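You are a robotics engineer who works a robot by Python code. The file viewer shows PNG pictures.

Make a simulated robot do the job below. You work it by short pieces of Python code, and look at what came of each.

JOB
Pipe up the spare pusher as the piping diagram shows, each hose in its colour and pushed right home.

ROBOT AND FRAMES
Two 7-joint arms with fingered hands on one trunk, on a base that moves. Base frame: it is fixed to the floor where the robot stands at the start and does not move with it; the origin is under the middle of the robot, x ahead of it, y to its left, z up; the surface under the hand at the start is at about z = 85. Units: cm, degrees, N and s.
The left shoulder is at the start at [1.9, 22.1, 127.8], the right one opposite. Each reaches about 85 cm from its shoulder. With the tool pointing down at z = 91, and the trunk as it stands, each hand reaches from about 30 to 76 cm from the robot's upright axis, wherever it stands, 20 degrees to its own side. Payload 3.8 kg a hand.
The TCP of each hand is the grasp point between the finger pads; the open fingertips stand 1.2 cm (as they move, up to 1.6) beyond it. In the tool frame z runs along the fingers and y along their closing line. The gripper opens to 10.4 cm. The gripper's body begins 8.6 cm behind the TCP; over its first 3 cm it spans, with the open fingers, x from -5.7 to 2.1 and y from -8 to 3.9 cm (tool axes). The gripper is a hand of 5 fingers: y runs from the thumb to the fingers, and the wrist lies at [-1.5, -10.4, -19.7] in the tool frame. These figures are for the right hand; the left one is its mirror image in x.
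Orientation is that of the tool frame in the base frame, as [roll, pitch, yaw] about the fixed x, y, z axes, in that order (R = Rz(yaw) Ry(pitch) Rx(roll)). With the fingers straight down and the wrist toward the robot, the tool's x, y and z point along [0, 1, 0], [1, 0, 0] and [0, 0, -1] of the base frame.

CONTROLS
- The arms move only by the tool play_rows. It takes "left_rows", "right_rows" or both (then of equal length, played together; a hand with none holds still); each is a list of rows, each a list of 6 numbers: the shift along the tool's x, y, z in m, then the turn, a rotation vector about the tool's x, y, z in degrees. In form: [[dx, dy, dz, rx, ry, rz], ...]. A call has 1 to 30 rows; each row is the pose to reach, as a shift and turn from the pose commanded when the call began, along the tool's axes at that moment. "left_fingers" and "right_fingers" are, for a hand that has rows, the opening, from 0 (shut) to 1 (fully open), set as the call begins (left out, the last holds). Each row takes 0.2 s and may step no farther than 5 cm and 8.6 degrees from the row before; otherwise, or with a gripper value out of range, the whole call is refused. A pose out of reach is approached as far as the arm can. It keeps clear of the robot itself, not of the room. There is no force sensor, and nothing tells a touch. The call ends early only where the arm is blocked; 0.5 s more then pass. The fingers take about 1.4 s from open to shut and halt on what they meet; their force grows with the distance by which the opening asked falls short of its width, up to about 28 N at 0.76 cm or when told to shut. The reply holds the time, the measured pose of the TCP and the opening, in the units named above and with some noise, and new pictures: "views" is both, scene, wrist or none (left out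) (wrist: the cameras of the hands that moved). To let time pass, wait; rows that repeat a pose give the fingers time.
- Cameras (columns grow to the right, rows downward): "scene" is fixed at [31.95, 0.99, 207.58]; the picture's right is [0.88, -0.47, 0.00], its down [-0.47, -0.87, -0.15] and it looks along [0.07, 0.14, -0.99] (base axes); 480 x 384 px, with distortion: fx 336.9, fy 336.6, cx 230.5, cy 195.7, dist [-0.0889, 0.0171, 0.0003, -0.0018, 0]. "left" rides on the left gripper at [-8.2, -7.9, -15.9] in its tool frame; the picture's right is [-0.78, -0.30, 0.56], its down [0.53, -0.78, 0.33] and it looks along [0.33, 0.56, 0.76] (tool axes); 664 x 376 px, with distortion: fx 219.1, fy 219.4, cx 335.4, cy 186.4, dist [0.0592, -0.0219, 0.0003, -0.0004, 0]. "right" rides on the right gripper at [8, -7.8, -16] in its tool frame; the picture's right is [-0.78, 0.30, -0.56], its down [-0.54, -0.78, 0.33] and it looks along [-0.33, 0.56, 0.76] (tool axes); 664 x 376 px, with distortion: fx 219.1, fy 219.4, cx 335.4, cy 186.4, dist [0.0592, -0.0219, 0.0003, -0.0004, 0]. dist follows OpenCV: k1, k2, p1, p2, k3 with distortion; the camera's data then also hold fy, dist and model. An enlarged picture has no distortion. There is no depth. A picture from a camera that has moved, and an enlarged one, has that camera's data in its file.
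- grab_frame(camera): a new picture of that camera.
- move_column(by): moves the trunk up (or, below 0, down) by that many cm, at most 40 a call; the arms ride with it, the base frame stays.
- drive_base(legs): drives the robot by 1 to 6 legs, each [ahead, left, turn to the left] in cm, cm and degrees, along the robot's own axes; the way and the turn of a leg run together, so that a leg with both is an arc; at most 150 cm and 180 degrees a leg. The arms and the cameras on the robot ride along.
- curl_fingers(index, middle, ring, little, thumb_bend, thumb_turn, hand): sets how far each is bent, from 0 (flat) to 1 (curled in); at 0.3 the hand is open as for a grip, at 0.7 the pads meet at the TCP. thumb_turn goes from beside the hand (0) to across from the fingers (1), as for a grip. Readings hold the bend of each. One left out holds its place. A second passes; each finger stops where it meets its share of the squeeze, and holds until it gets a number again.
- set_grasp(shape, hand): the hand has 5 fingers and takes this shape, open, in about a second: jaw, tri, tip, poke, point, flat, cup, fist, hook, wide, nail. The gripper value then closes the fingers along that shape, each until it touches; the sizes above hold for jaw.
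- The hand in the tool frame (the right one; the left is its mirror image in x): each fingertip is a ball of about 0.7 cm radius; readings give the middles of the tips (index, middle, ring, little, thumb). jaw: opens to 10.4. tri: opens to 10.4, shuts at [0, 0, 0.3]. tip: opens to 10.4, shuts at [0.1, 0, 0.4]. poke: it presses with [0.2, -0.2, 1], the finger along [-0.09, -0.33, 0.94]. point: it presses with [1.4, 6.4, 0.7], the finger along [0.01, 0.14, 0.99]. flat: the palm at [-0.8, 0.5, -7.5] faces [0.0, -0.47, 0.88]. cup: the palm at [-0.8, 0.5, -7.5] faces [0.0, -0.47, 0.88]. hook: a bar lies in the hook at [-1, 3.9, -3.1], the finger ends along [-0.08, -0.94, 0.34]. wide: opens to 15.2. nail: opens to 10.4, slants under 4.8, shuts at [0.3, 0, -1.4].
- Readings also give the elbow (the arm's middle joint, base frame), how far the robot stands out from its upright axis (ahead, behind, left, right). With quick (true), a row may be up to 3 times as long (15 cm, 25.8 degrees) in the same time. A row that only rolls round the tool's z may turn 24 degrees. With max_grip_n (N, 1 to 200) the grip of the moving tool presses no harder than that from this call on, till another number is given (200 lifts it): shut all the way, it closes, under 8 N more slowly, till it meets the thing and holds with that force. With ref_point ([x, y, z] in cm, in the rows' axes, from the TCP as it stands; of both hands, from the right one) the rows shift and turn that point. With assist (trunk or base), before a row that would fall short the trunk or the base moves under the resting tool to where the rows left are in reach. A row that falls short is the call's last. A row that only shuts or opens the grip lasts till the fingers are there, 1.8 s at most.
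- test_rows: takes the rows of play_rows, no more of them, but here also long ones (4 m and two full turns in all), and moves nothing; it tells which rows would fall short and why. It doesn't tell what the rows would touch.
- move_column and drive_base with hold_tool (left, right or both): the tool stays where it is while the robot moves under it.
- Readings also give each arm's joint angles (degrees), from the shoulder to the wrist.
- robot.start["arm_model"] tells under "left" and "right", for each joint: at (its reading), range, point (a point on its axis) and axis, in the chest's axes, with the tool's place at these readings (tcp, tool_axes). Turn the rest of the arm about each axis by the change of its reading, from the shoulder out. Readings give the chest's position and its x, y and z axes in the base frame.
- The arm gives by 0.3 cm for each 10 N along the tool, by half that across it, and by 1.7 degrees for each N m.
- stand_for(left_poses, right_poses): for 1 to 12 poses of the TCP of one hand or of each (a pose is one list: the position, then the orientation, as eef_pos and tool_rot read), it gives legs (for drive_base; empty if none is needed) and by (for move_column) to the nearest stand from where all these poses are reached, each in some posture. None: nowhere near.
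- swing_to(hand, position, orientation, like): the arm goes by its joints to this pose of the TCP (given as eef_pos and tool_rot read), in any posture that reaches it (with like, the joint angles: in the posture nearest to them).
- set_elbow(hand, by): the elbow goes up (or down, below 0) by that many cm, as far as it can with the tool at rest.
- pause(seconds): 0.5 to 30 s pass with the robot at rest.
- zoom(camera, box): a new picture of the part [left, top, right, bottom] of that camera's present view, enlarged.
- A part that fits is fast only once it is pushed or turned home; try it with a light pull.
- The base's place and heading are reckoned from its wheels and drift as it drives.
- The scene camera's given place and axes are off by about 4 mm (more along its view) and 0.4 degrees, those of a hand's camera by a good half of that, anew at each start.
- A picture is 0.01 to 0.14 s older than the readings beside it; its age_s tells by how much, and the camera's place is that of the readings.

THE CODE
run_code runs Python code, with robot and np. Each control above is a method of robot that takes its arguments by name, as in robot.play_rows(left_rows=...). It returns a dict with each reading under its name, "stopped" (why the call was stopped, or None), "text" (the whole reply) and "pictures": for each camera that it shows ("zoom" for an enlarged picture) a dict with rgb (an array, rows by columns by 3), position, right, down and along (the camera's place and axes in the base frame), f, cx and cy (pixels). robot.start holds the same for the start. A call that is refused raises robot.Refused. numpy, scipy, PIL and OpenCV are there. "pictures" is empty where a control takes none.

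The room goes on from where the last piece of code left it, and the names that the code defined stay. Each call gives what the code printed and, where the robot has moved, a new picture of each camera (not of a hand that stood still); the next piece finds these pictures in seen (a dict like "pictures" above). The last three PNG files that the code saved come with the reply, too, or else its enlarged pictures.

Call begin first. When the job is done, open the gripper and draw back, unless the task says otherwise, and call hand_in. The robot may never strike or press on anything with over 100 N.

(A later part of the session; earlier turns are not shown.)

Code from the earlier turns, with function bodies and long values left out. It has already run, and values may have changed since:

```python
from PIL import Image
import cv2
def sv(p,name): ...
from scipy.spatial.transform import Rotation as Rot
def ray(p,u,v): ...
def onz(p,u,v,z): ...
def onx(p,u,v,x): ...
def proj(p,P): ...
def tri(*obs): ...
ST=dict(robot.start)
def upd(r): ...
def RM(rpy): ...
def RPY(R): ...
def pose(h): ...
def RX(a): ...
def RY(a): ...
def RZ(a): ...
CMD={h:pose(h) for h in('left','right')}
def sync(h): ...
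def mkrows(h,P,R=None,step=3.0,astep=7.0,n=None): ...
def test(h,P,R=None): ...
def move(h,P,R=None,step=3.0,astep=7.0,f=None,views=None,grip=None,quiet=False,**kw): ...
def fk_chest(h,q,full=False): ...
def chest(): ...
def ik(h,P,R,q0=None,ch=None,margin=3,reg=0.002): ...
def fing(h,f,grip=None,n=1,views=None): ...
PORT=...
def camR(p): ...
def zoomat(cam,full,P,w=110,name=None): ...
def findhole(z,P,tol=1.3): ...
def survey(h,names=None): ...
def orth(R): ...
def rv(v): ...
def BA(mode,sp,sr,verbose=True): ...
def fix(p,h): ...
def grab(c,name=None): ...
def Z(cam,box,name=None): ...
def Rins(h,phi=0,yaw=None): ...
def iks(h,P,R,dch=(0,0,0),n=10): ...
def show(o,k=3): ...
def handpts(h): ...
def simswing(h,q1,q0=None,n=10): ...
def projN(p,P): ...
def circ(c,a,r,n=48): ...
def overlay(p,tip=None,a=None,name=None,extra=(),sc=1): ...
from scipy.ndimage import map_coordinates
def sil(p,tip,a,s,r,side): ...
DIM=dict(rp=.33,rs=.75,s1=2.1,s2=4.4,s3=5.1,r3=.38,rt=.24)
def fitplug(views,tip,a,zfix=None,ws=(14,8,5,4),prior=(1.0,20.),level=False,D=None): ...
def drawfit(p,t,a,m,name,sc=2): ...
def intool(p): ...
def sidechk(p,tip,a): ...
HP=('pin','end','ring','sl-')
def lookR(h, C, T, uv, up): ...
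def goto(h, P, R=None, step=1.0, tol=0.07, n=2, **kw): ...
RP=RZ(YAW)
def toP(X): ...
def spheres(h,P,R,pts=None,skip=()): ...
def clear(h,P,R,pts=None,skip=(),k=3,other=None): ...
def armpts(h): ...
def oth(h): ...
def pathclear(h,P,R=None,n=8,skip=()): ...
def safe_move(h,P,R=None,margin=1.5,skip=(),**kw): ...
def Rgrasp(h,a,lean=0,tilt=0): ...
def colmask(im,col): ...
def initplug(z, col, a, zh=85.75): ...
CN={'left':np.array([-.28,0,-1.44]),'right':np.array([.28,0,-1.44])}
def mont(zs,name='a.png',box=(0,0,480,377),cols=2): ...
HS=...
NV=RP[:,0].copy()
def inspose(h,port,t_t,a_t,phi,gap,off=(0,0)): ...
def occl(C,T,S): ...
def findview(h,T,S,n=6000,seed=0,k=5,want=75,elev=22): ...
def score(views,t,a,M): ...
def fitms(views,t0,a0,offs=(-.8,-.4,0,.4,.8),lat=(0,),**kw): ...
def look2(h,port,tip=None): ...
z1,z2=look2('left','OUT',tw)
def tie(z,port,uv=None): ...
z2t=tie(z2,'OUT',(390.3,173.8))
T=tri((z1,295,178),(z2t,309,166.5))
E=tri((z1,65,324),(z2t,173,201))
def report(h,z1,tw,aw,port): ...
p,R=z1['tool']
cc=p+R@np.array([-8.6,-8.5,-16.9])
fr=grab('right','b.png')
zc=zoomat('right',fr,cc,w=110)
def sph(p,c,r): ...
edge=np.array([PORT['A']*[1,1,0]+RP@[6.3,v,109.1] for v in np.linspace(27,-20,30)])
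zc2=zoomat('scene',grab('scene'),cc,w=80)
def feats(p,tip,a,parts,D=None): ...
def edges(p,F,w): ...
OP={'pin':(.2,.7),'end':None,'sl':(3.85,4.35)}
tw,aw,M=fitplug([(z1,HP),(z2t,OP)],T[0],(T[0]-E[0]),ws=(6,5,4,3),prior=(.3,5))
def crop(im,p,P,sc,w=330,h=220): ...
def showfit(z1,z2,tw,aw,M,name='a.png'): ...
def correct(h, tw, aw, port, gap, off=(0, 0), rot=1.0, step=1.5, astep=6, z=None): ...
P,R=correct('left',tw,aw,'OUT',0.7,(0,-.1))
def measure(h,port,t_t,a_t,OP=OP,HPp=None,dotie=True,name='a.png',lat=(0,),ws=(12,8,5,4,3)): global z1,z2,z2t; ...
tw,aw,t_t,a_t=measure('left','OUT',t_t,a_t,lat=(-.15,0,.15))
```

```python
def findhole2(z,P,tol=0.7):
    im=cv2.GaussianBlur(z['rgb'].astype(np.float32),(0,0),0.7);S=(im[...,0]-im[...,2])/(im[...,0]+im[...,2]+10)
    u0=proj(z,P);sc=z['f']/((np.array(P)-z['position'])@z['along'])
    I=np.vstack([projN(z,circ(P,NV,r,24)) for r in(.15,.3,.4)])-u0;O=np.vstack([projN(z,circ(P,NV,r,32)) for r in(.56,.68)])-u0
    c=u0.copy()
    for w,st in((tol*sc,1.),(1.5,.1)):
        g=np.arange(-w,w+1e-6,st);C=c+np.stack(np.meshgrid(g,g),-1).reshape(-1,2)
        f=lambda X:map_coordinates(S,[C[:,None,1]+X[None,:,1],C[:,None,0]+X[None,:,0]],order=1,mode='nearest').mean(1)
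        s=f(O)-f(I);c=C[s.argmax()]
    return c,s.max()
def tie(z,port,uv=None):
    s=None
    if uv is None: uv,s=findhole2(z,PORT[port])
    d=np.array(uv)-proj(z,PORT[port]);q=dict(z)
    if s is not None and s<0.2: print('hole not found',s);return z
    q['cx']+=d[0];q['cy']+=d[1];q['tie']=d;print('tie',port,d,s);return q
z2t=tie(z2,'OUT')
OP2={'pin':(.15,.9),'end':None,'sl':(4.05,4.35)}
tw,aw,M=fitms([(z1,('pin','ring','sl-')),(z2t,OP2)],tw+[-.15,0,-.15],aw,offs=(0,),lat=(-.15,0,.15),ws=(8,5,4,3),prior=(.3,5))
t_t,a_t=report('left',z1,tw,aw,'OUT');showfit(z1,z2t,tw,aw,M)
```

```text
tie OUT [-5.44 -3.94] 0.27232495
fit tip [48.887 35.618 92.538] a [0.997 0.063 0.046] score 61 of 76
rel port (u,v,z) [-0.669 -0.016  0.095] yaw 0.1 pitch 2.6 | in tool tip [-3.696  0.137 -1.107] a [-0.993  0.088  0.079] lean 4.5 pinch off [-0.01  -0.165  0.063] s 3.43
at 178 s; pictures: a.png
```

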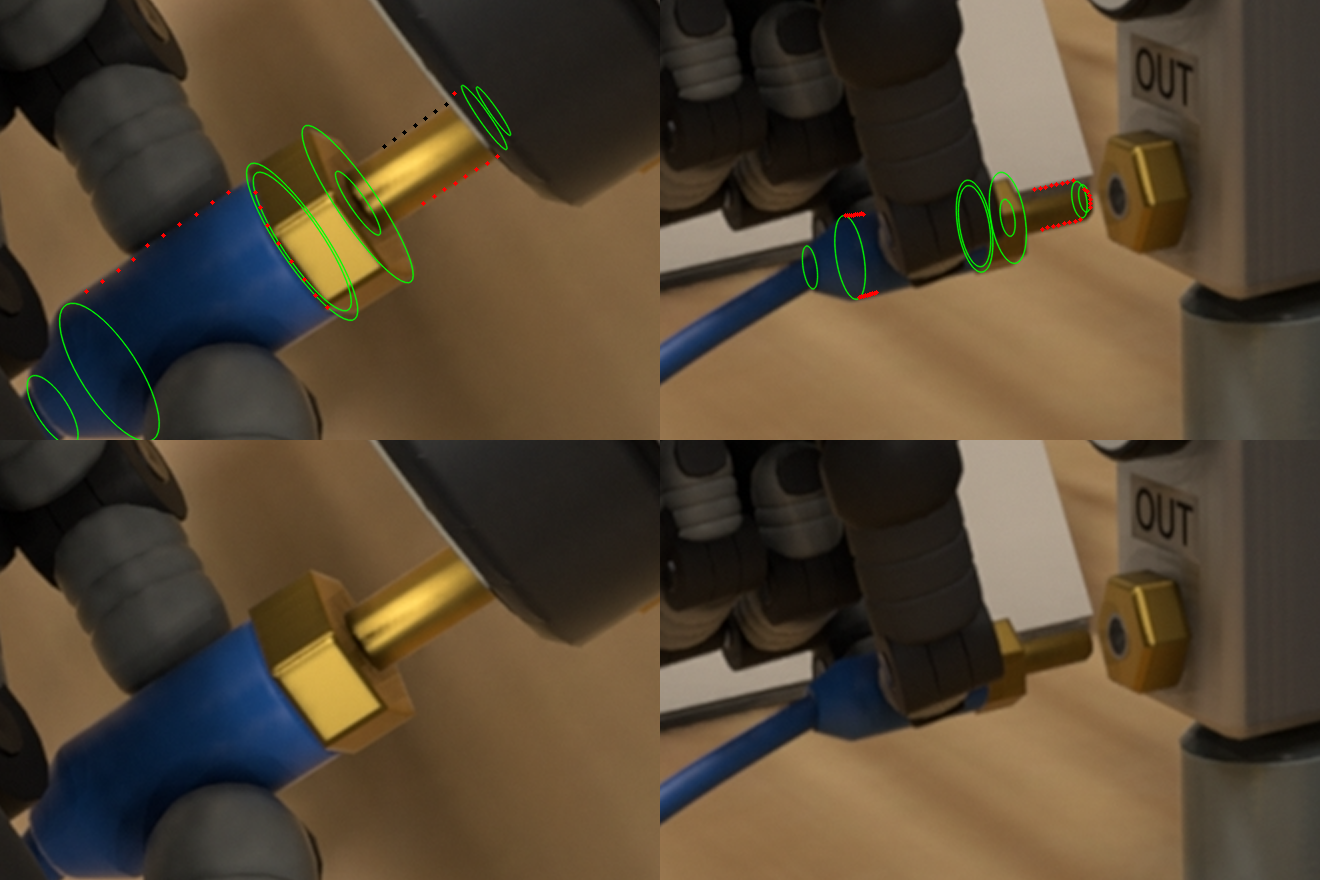

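```python
move('left',CMD['left'][0]+RP@[0.4,0.02,-.14],step=.5)
move('left',CMD['left'][0]+RP@[1.0,0,0],step=.35)
def peek(h,port,name='a.png'):
    global z1,z2
    z1,z2=look2(h,port,PORT[port]-1.5*NV);c=PORT[port]-1.5*NV
    Image.fromarray(np.hstack([crop(overlay(z1,sc=2),z1,c,2,380,300),crop(overlay(z2,sc=3),z2,c,3,380,300)])).save(name)
    p,R=z1['tool'];print('pinch rel port',(p+R@CN[h]-PORT[port])@RP,'meas-cmd',(p-CMD[h][0])@RP,ST[h+'_fingertips'][0],ST[h+'_fingertips'][4],ST[h+'_gripper_width'])
peek('left','OUT')
```

```text
left at [45.73 35.22 91.  ] err [-0.192 -0.029  0.099] rot err [-0.052 -0.007 -0.069] w 0.96 J [  98.   62. -122.  105. -119.   76.  -37.]
left at [46.77 35.29 90.73] err [-0.15  -0.02  -0.171] rot err [-0.052  0.093  0.031] w 1.01 J [  97.   61. -122.  102. -118.   75.  -38.]
pinch rel port [-2.696  0.101 -0.269] meas-cmd [-0.14   0.007 -0.161] [-0.39, 1.11, -1.51] [-0.32, -1.4, -1.5] 1.01
at 180 s; pictures: scene, left, a.png
```

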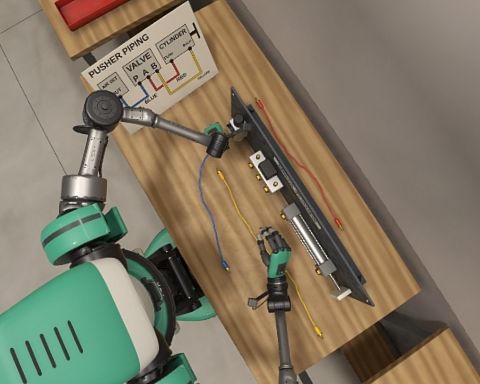

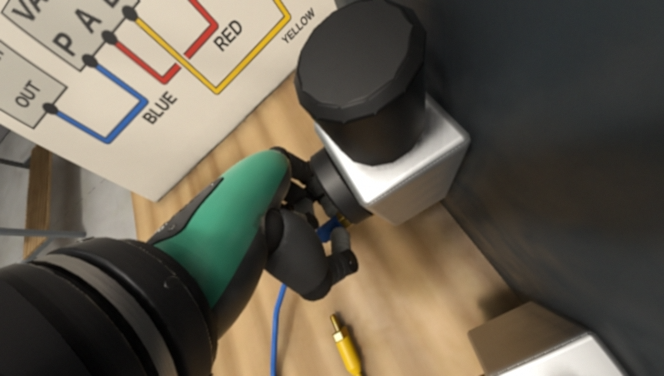

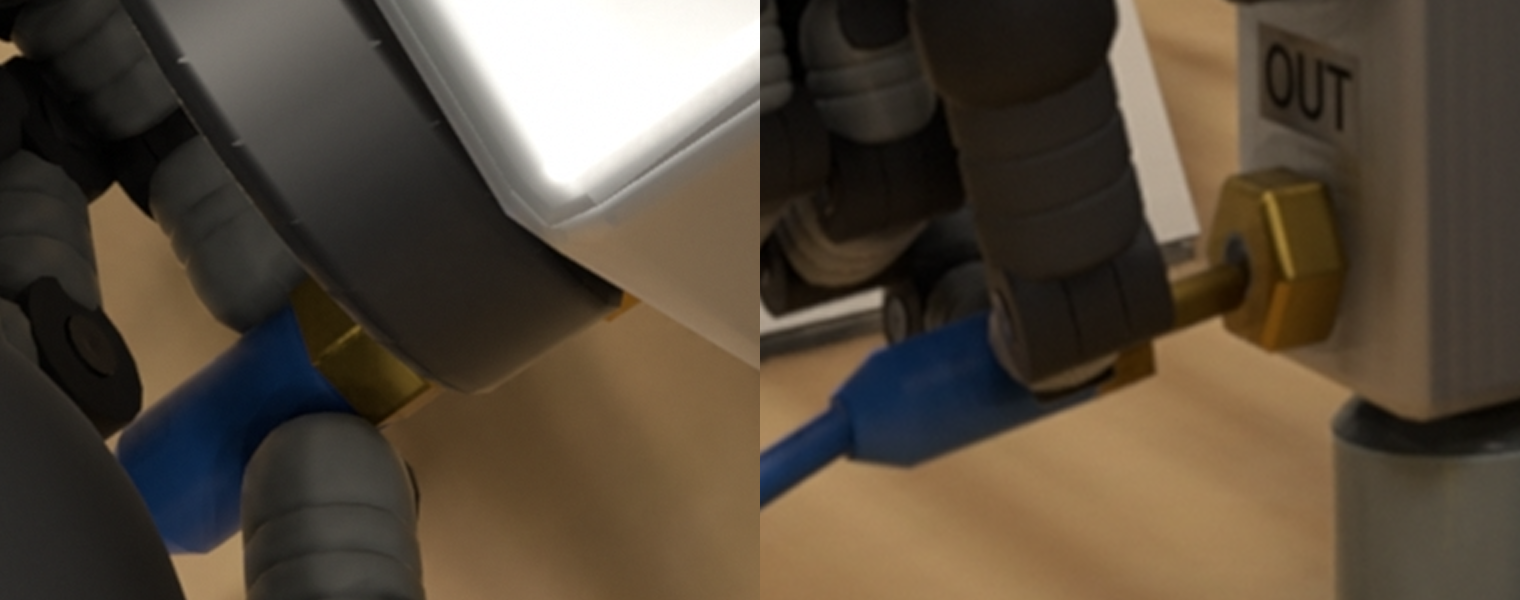

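```python
move('left',CMD['left'][0]+RP@[-0.6,0,0.2],step=.7)
t_t=t_t-0.7*a_t
OP3={'pin':(.1,.6),'end':None,'sl':(3.6,4.35)}
tw,aw,t_t,a_t=measure('left','OUT',t_t,a_t,OP=OP3,HPp={'ring':None,'sl-':(2.4,4.0)},lat=(-.2,0,.2))
```

```text
left at [46.49 35.3  90.83] err [ 0.169  0.027 -0.271] rot err [-0.052 -0.007 -0.069] w 0.97 J [  97.   62. -122.  103. -119.   76.  -37.]
tie OUT [-5.841 -4.341] 0.2878135
fit tip [49.243 35.687 92.48 ] a [0.982 0.123 0.142] score 48 of 60
rel port (u,v,z) [-0.31   0.031  0.038] yaw 3.6 pitch 8.2 | in tool tip [-3.033  0.045 -1.235] a [-0.992  0.124 -0.023] lean -1.3 pinch off [-0.043 -0.293  0.269] s 2.73
[-0.31, 1.13, -1.39] [-0.4, -1.37, -1.51] 0.97
at 181 s; pictures: scene, left, a.png
```

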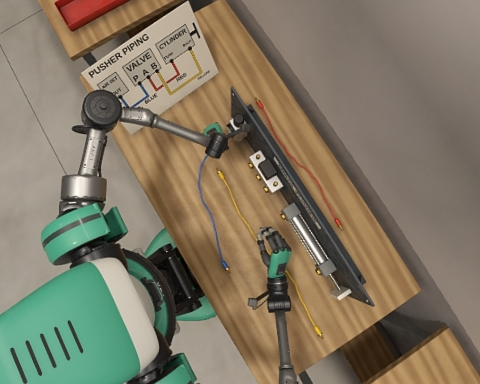

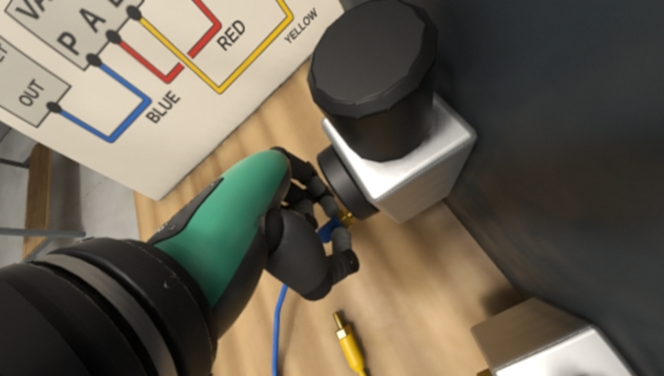

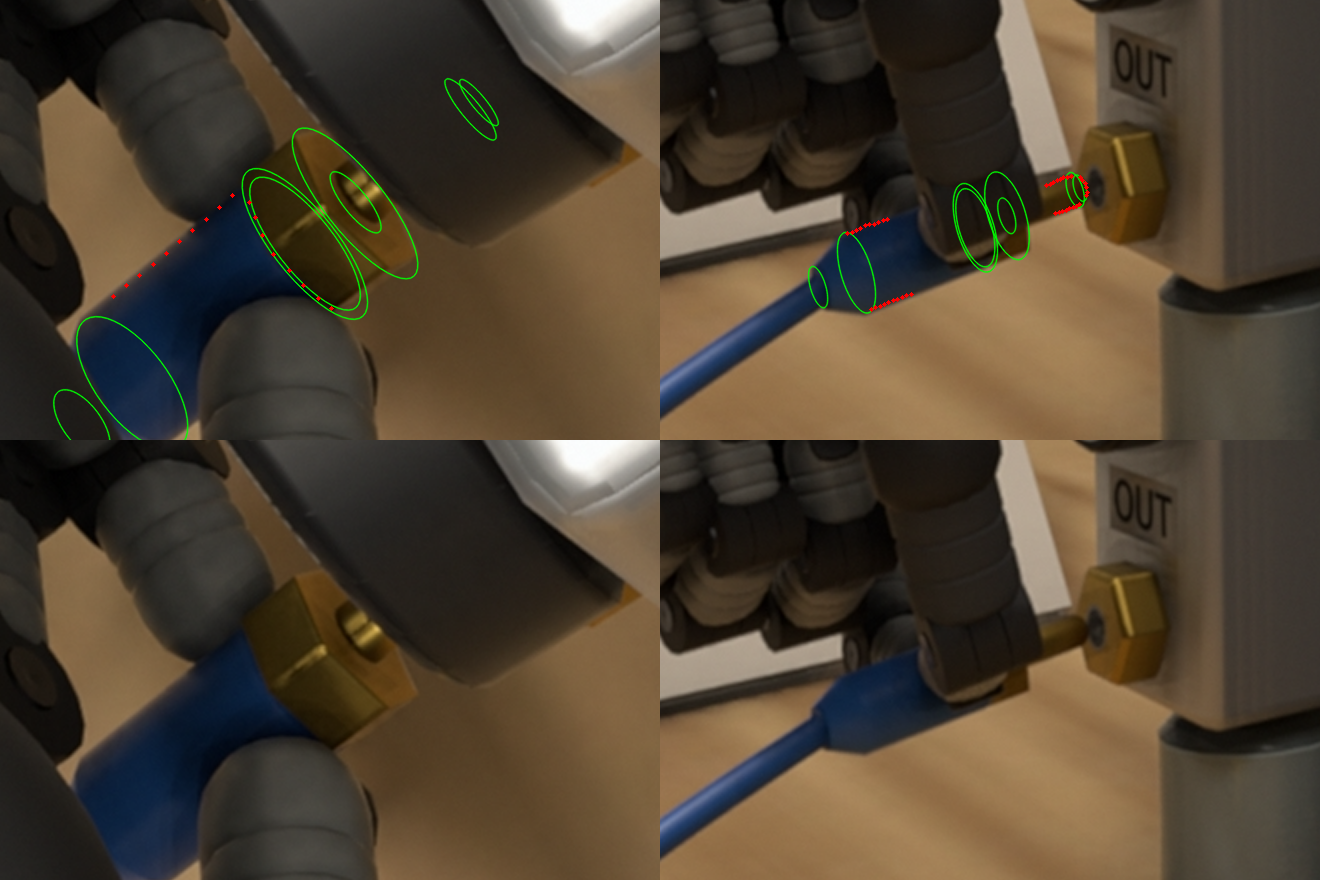

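```python
move('left',CMD['left'][0]+RP@[1.0,0,-0.12],step=.5)
peek('left','OUT')
```

```text
left at [47.24 35.32 90.94] err [-0.079 -0.015 -0.041] rot err [-0.151  0.094  0.016] w 1.03 J [  97.   60. -122.  101. -118.   75.  -38.]
pinch rel port [-2.18   0.137 -0.183] meas-cmd [-0.024  0.045 -0.156] [-0.31, 1.13, -1.39] [-0.27, -1.37, -1.54] 1.03
at 182 s; pictures: scene, left, a.png
```

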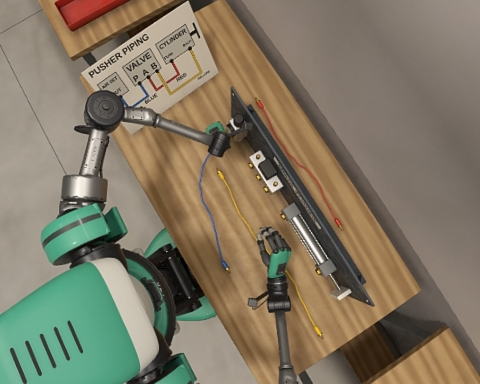

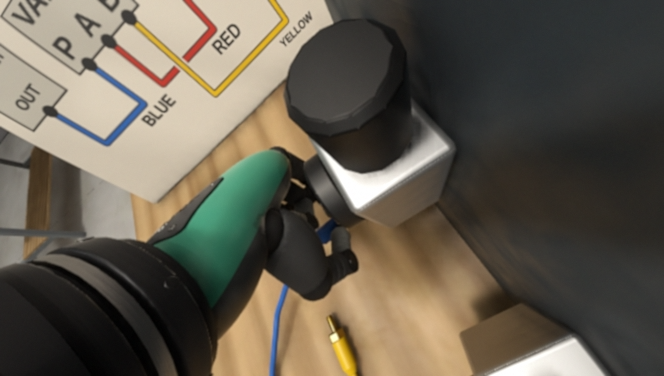

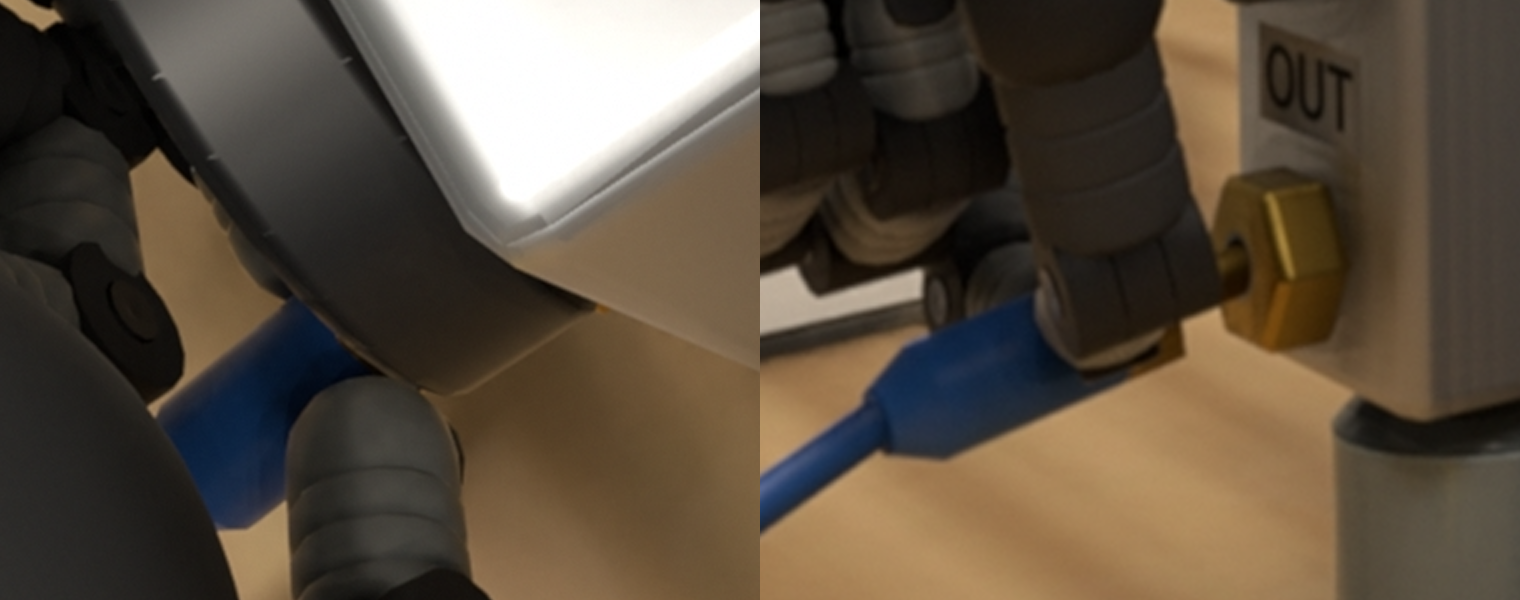

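```python
def aboutpinch(h,d=(0,0,0),pitch=0,yaw=0,**kw):
    p,R=CMD[h];c=p+R@CN[h];dR=RP@RZ(yaw)@RY(-pitch)@RP.T
    return move(h,c+RP@np.array(d,float)-dR@R@CN[h],dR@R,**kw)
aboutpinch('left',(0.1,0,0.38),pitch=9,astep=3)
peek('left','OUT')
```

```text
left at [47.68 35.47 91.32] err [ 0.036  0.115 -0.045] rot err [0.201 0.07  0.243] w 0.85 J [  96.   64. -122.  107. -128.   73.  -29.]
pinch rel port [-1.963  0.242  0.299] meas-cmd [ 0.094  0.156 -0.056] [-0.33, 1.15, -1.34] [-0.27, -1.37, -1.54] 0.85
at 183 s; pictures: scene, left, a.png
```

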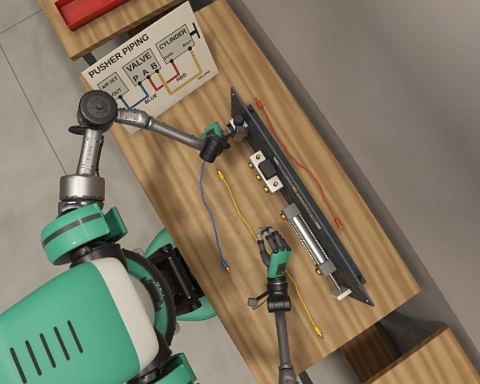

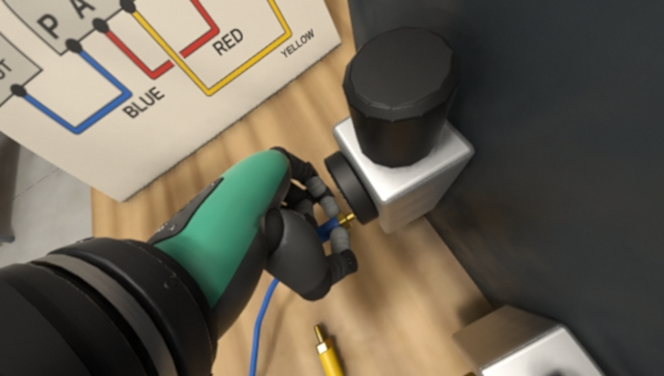

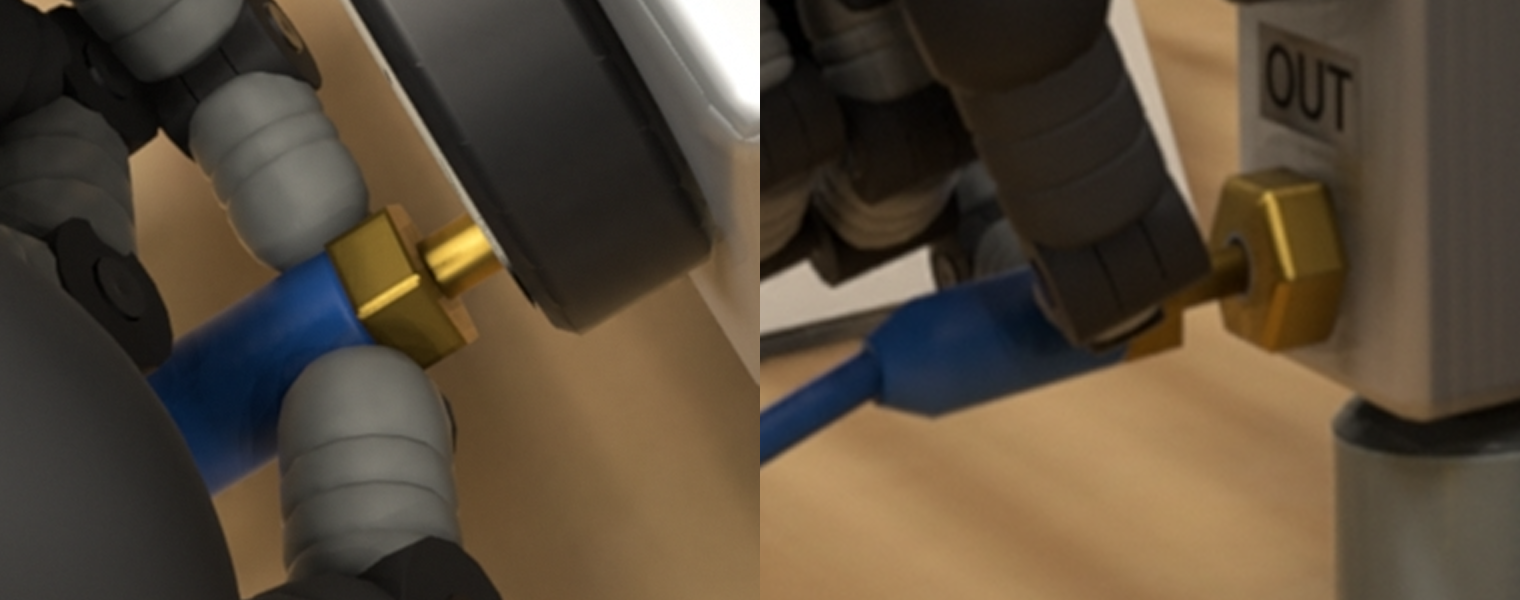

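```python
aboutpinch('left',(0.8,-0.05,0.05),step=.3)
peek('left','OUT')
```

```text
left at [48.26 35.51 91.28] err [-0.186  0.155 -0.135] rot err [0.201 0.07  0.343] w 0.85 J [  96.   63. -122.  106. -128.   72.  -30.]
pinch rel port [-1.329  0.202  0.103] meas-cmd [-0.069  0.164 -0.301] [-0.33, 1.15, -1.34] [-0.18, -1.37, -1.47] 0.85
at 184 s; pictures: scene, left, a.png
```

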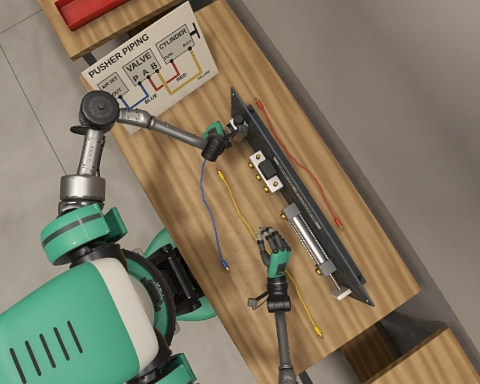

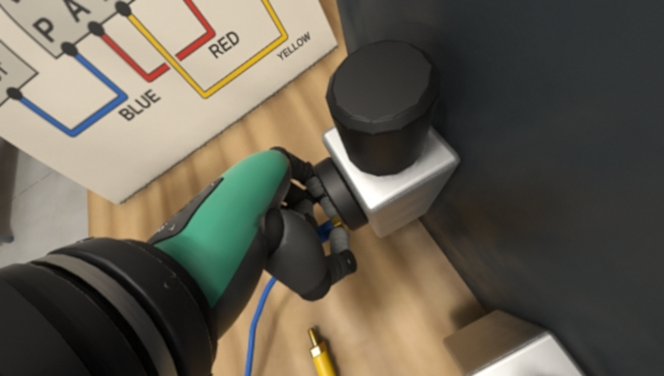

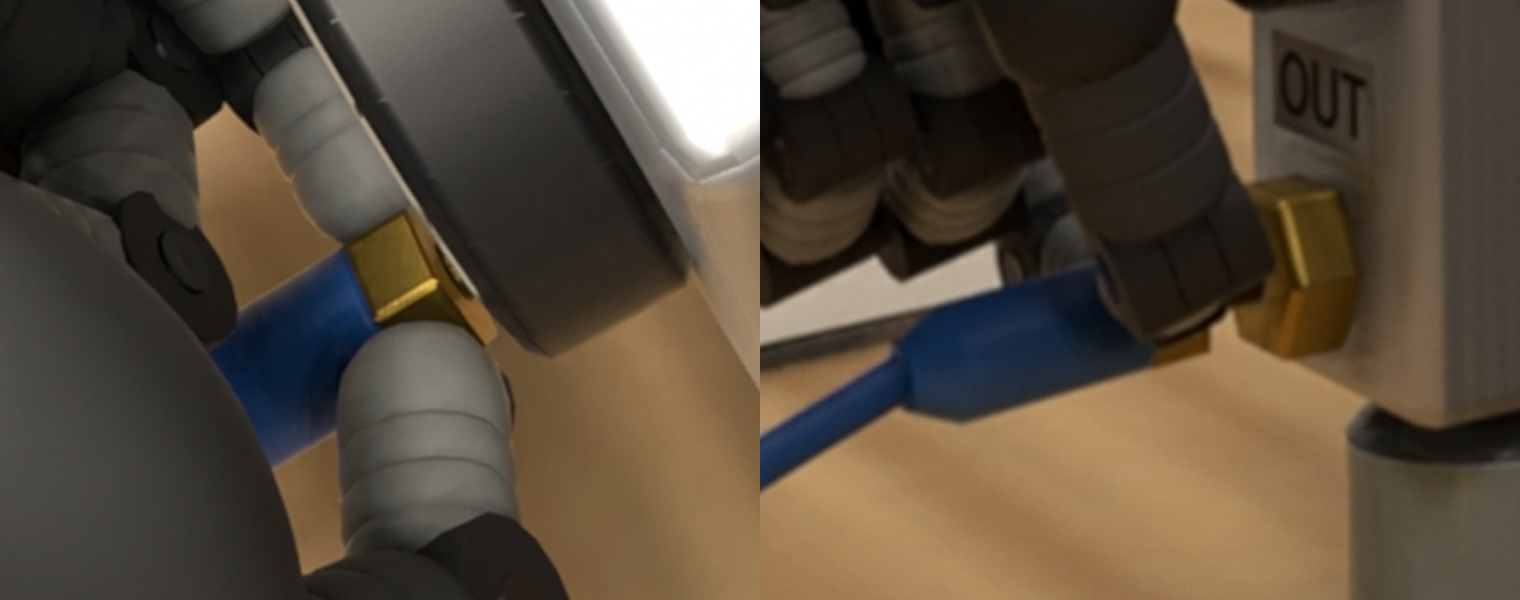

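```python
fing('left',0.23,grip=200)
peek('left','OUT')
```

```text
left w 2.45 bend [0.71, 0.93, 0.96, 0.97, 0.5, 1.0] tips [[-0.25, 1.95, -1.35], [0.93, -0.38, -4.82], [2.36, -0.81, -5.74], [3.62, -0.87, -6.25], [-0.26, -2.03, -1.59]]
pinch rel port [-0.992  0.047  0.422] meas-cmd [0.267 0.008 0.018] [-0.25, 1.95, -1.35] [-0.26, -2.03, -1.59] 2.45
at 186 s; pictures: scene, left, a.png
```

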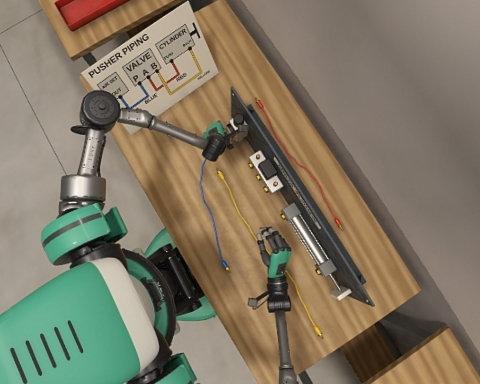

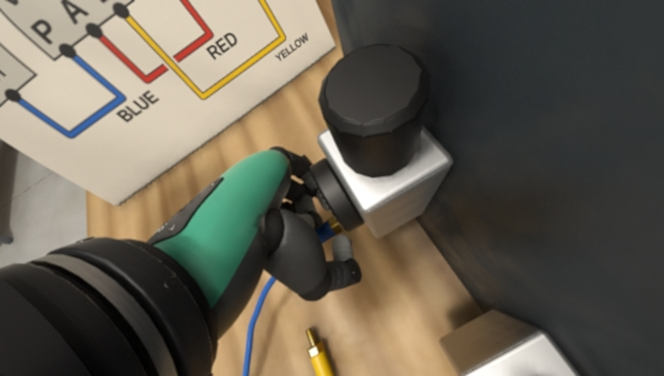

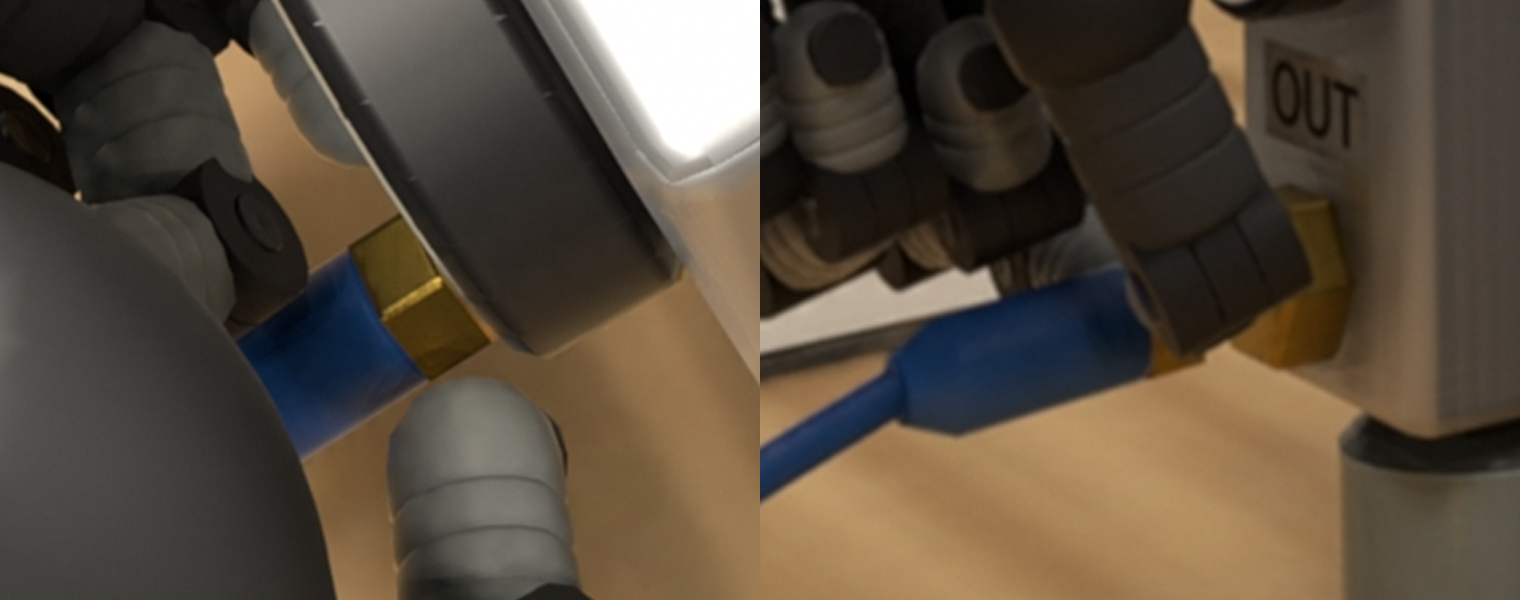

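```python
upd(robot.curl_fingers(hand='left',middle=1.0,ring=1.0,little=1.0))
aboutpinch('left',(-2.1,0,0.0),step=1)
z1,z2=look2('left','OUT',PORT['OUT']);z2t=tie(z2,'OUT',proj(z2,PORT['OUT'])+[-5.6,-4.1])
tw,aw,M=fitms([(z1,{'ring':None,'sl':(2.4,3.9)}),(z2t,{'pin':(.9,1.2),'sl':(4.0,4.35)})],PORT['OUT']+.6*NV,NV,offs=(-.2,0,.2),lat=(-.1,.1),ws=(8,5,4,3),prior=(.3,5))
report('left',z1,tw,aw,'OUT');showfit(z1,z2t,tw,aw,M)
```

```text
left at [46.4  35.29 91.48] err [0.05  0.065 0.065] rot err [ 0.105 -0.029  0.214] w 2.46 J [  96.   66. -122.  110. -130.   74.  -28.]
tie OUT [-5.6 -4.1] None
fit tip [50.03  35.602 92.372] a [ 0.998  0.069 -0.016] score 40 of 64
rel port (u,v,z) [ 0.47  -0.102 -0.07 ] yaw 0.4 pitch -0.9 | in tool tip [-3.826  0.365  0.03 ] a [-0.947  0.135  0.292] lean 17.0 pinch off [ 0.086 -0.153  0.352] s 3.84
at 188 s; pictures: scene, left, a.png
```

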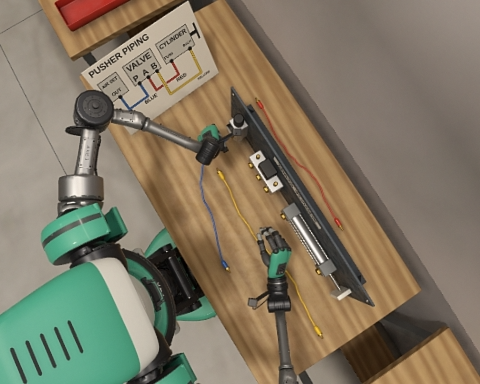

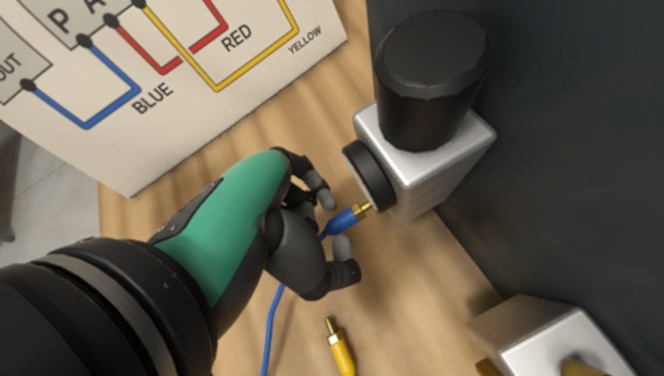

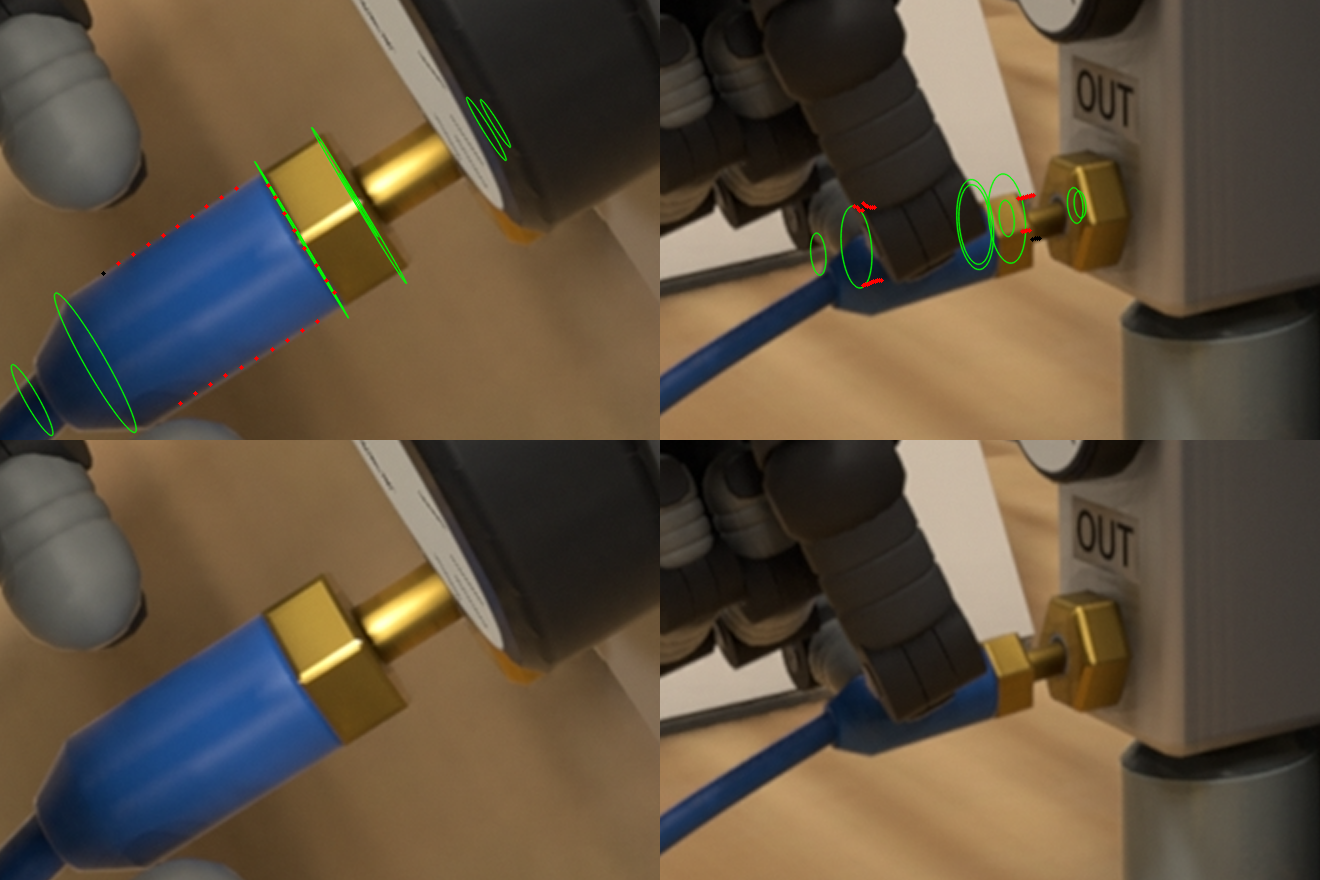

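```python
def uncrop(p,c,xy,sc=2,w=330,h=220):
    u,v=(proj(p,c)*sc).astype(int);u=np.clip(u,w,664*sc-w);v=np.clip(v,h,377*sc-h);return (np.array([u-w+xy[0],v-h+xy[1]])+.5)/sc-.5
uv=uncrop(z2t,tw-1.8*aw,(398,219));z2t=tie(z2,'OUT',uv)
tw,aw,M=fitms([(z1,{'ring':None,'sl':(2.4,3.9)}),(z2t,{'pin':(.9,1.2),'sl-':(2.4,4.3)})],PORT['OUT']+.5*NV,NV+[0,0,.04],offs=(-.1,.1),lat=(-.1,.1),ws=(6,5,4,3),prior=(.2,3))
report('left',z1,tw,aw,'OUT');showfit(z1,z2t,tw,aw,M);print([proj(z2t,sil(z2t,tw,aw,3,.75,s)) for s in(1,-1)])
```

```text
tie OUT [-3.82   3.363] None
fit tip [50.104 35.612 92.585] a [0.991 0.056 0.124] score 40 of 54
rel port (u,v,z) [ 0.545 -0.097  0.142] yaw -0.3 pitch 7.1 | in tool tip [-3.961  0.34  -0.149] a [-0.982  0.097  0.161] lean 9.3 pinch off [ 0.107 -0.033  0.669] s 3.86
[array([299.932, 228.834]), array([289.645, 190.287])]
at 188 s; pictures: a.png
```

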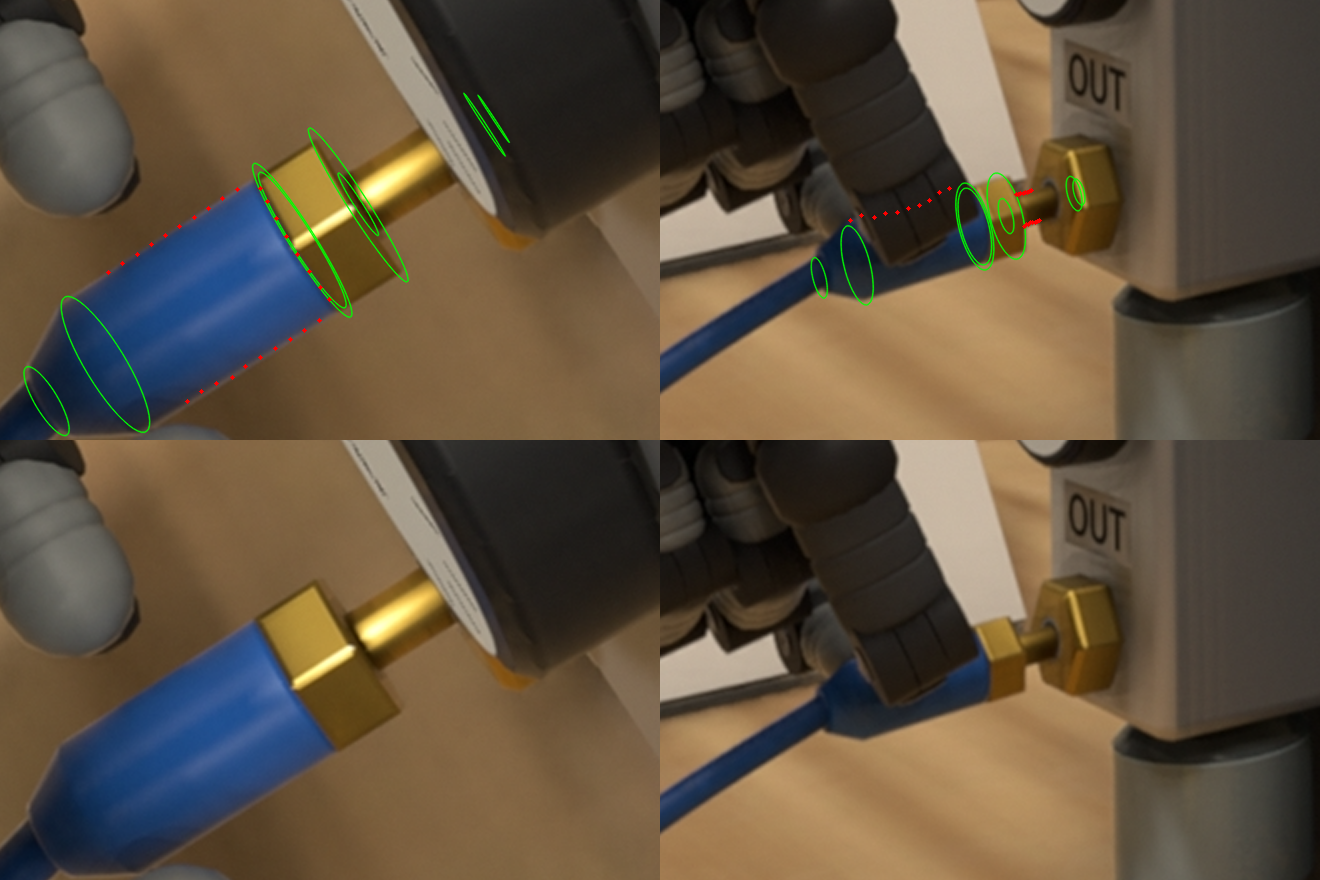

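```python
tw,aw,M=fitms([(z1,{'ring':None,'sl':(2.4,3.9)}),(z2t,{'pin':(.9,1.2),'sl+':(2.4,4.3)})],PORT['OUT']+.5*NV,NV+[0,0,.04],offs=(-.1,.1),lat=(-.1,.1),ws=(6,5,4,3),prior=(.2,3))
report('left',z1,tw,aw,'OUT');showfit(z1,z2t,tw,aw,M,'b.png')
p,R=z1['tool'];d=(tw-3.8*aw-(p+R@CN['left']))@RP;print(d)
aboutpinch('left',d+[0,0,-.12],step=.5)
peek('left','OUT')
```

```text
fit tip [50.08  35.614 92.554] a [0.995 0.068 0.074] score 41 of 54
rel port (u,v,z) [ 0.521 -0.094  0.111] yaw 0.4 pitch 4.3 | in tool tip [-3.928  0.347 -0.128] a [-0.971  0.118  0.207] lean 11.9 pinch off [ 0.097 -0.106  0.515] s 3.86
[ 0.093 -0.207 -0.487]
left at [46.47 35.1  90.76] err [ 0.014  0.076 -0.047] rot err [0.106 0.071 0.214] w 2.46 J [  96.   65. -122.  110. -130.   73.  -28.]
pinch rel port [-3.299 -0.187 -0.223] meas-cmd [-0.035 -0.017 -0.02 ] [-0.25, 1.95, -1.35] [-0.26, -2.03, -1.59] 2.46
at 189 s; pictures: scene, left, b.png, a.png
```

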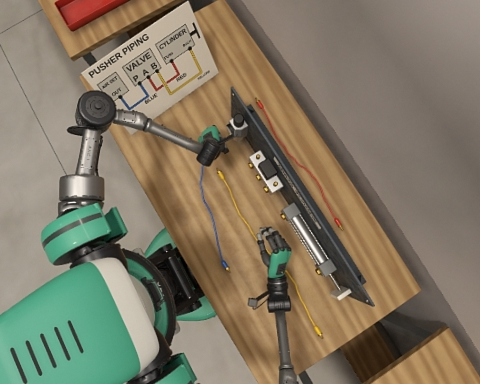

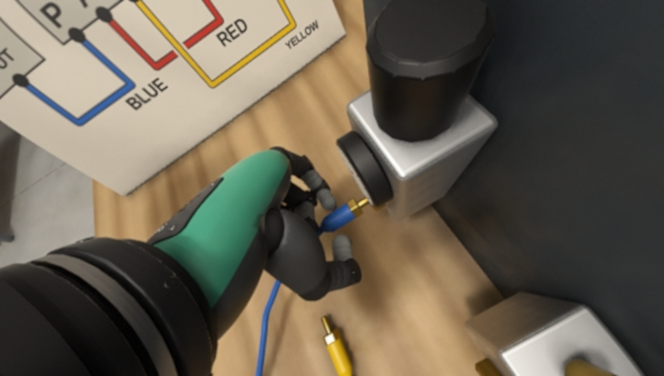

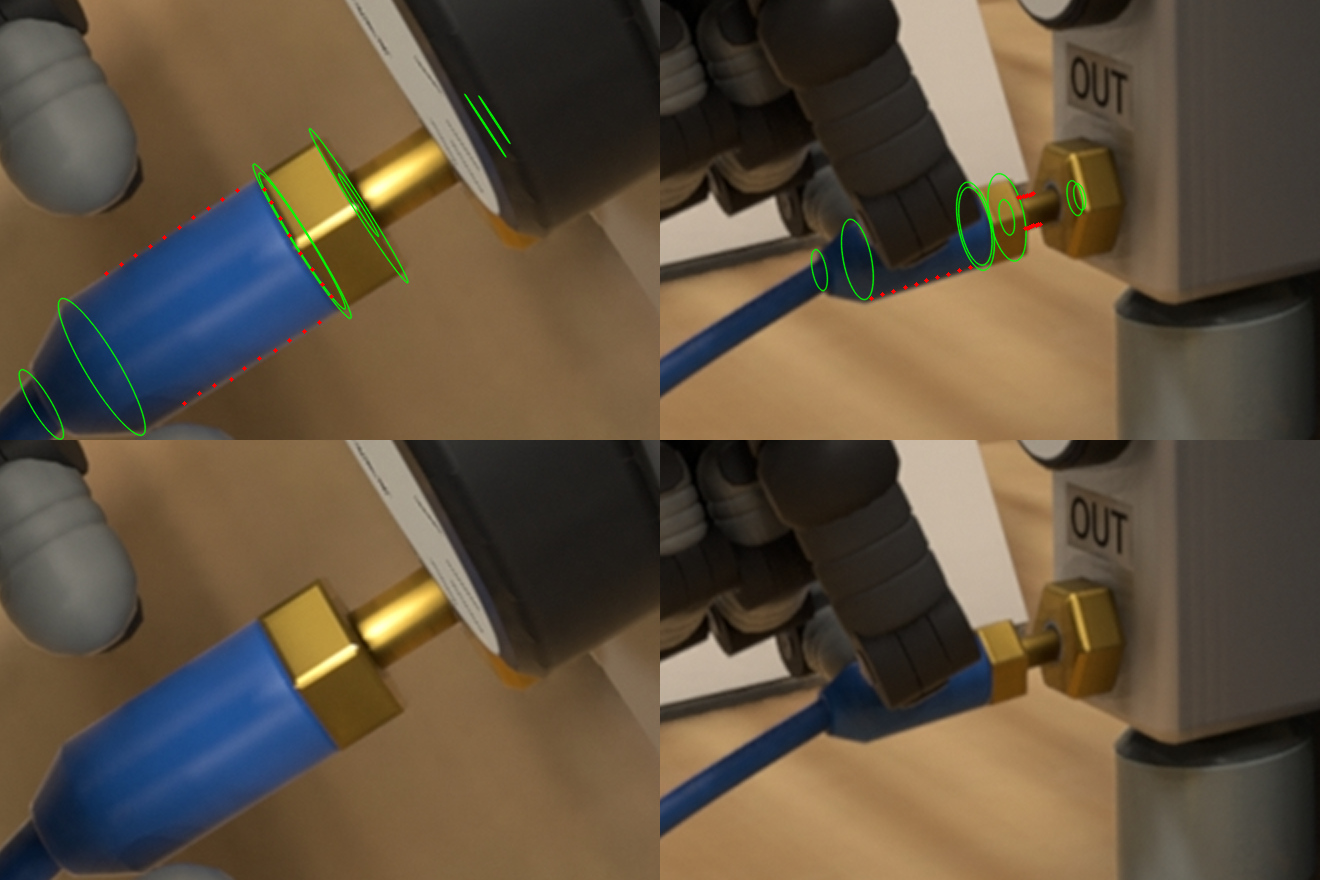

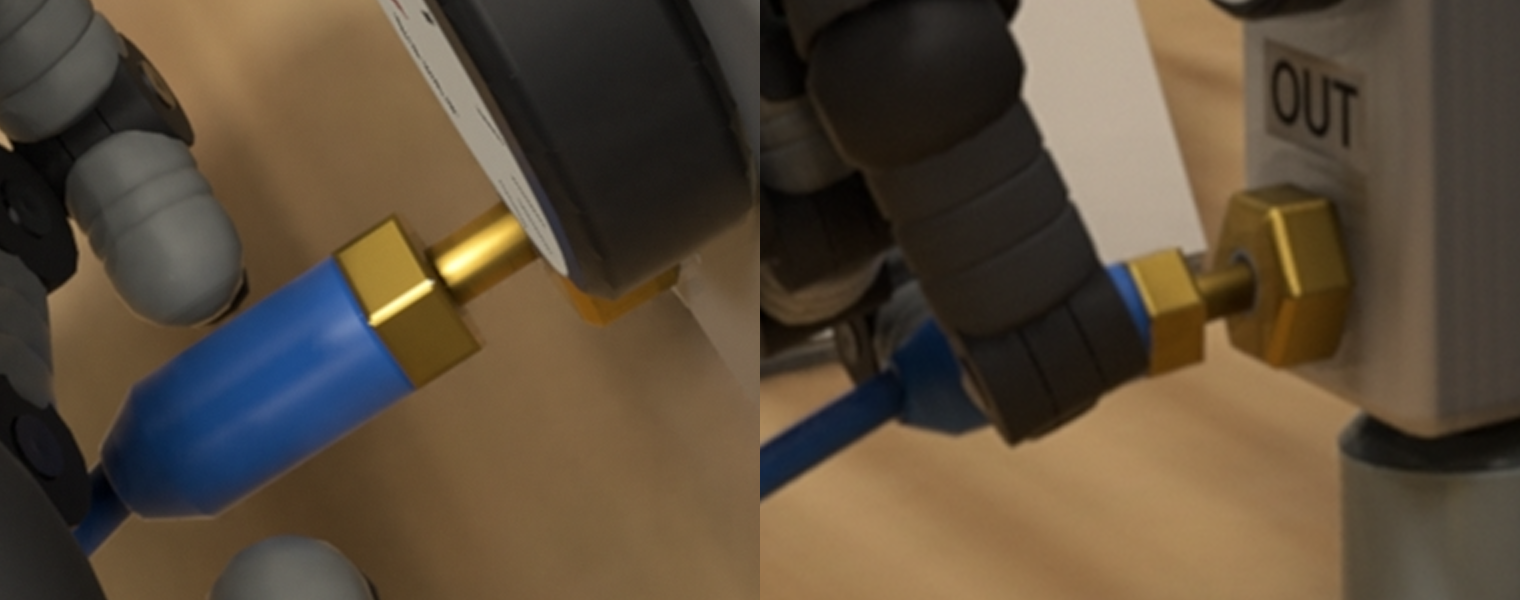

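```python
aboutpinch('left',(0,0.2,0.05),yaw=6,astep=3)
z1,z2=look2('left','OUT',PORT['OUT']);z2t=tie(z2,'OUT',proj(z2,PORT['OUT'])+[-3.8,3.3])
tw,aw,M=fitms([(z1,{'ring':None,'sl':(2.4,3.9)})],tw,aw,offs=(-.1,.1),lat=(-.1,.1),ws=(6,5,4,3),prior=(.1,1.5),zfix=PORT['OUT'][2]-.13)
report('left',z1,tw,aw,'OUT');peek('left','OUT')
```

```text
left at [46.58 35.15 90.87] err [ 0.108 -0.091  0.013] rot err [-0.007  0.172 -0.016] w 2.46 J [  97.   63. -123.  108. -127.   76.  -23.]
tie OUT [-3.8  3.3] None
fit tip [50.239 35.627 92.541] a [0.995 0.061 0.076] score 22 of 28
rel port (u,v,z) [ 0.68  -0.09   0.098] yaw -0.0 pitch 4.4 | in tool tip [-3.889 -0.021 -0.541] a [-0.975  0.009  0.224] lean 13.0 pinch off [ 0.014 -0.054  0.065] s 3.72
pinch rel port [-3.032 -0.022 -0.13 ] meas-cmd [ 0.23  -0.055  0.023] [-0.25, 1.95, -1.35] [-0.26, -2.03, -1.59] 2.46
at 190 s; pictures: scene, left, a.png
```

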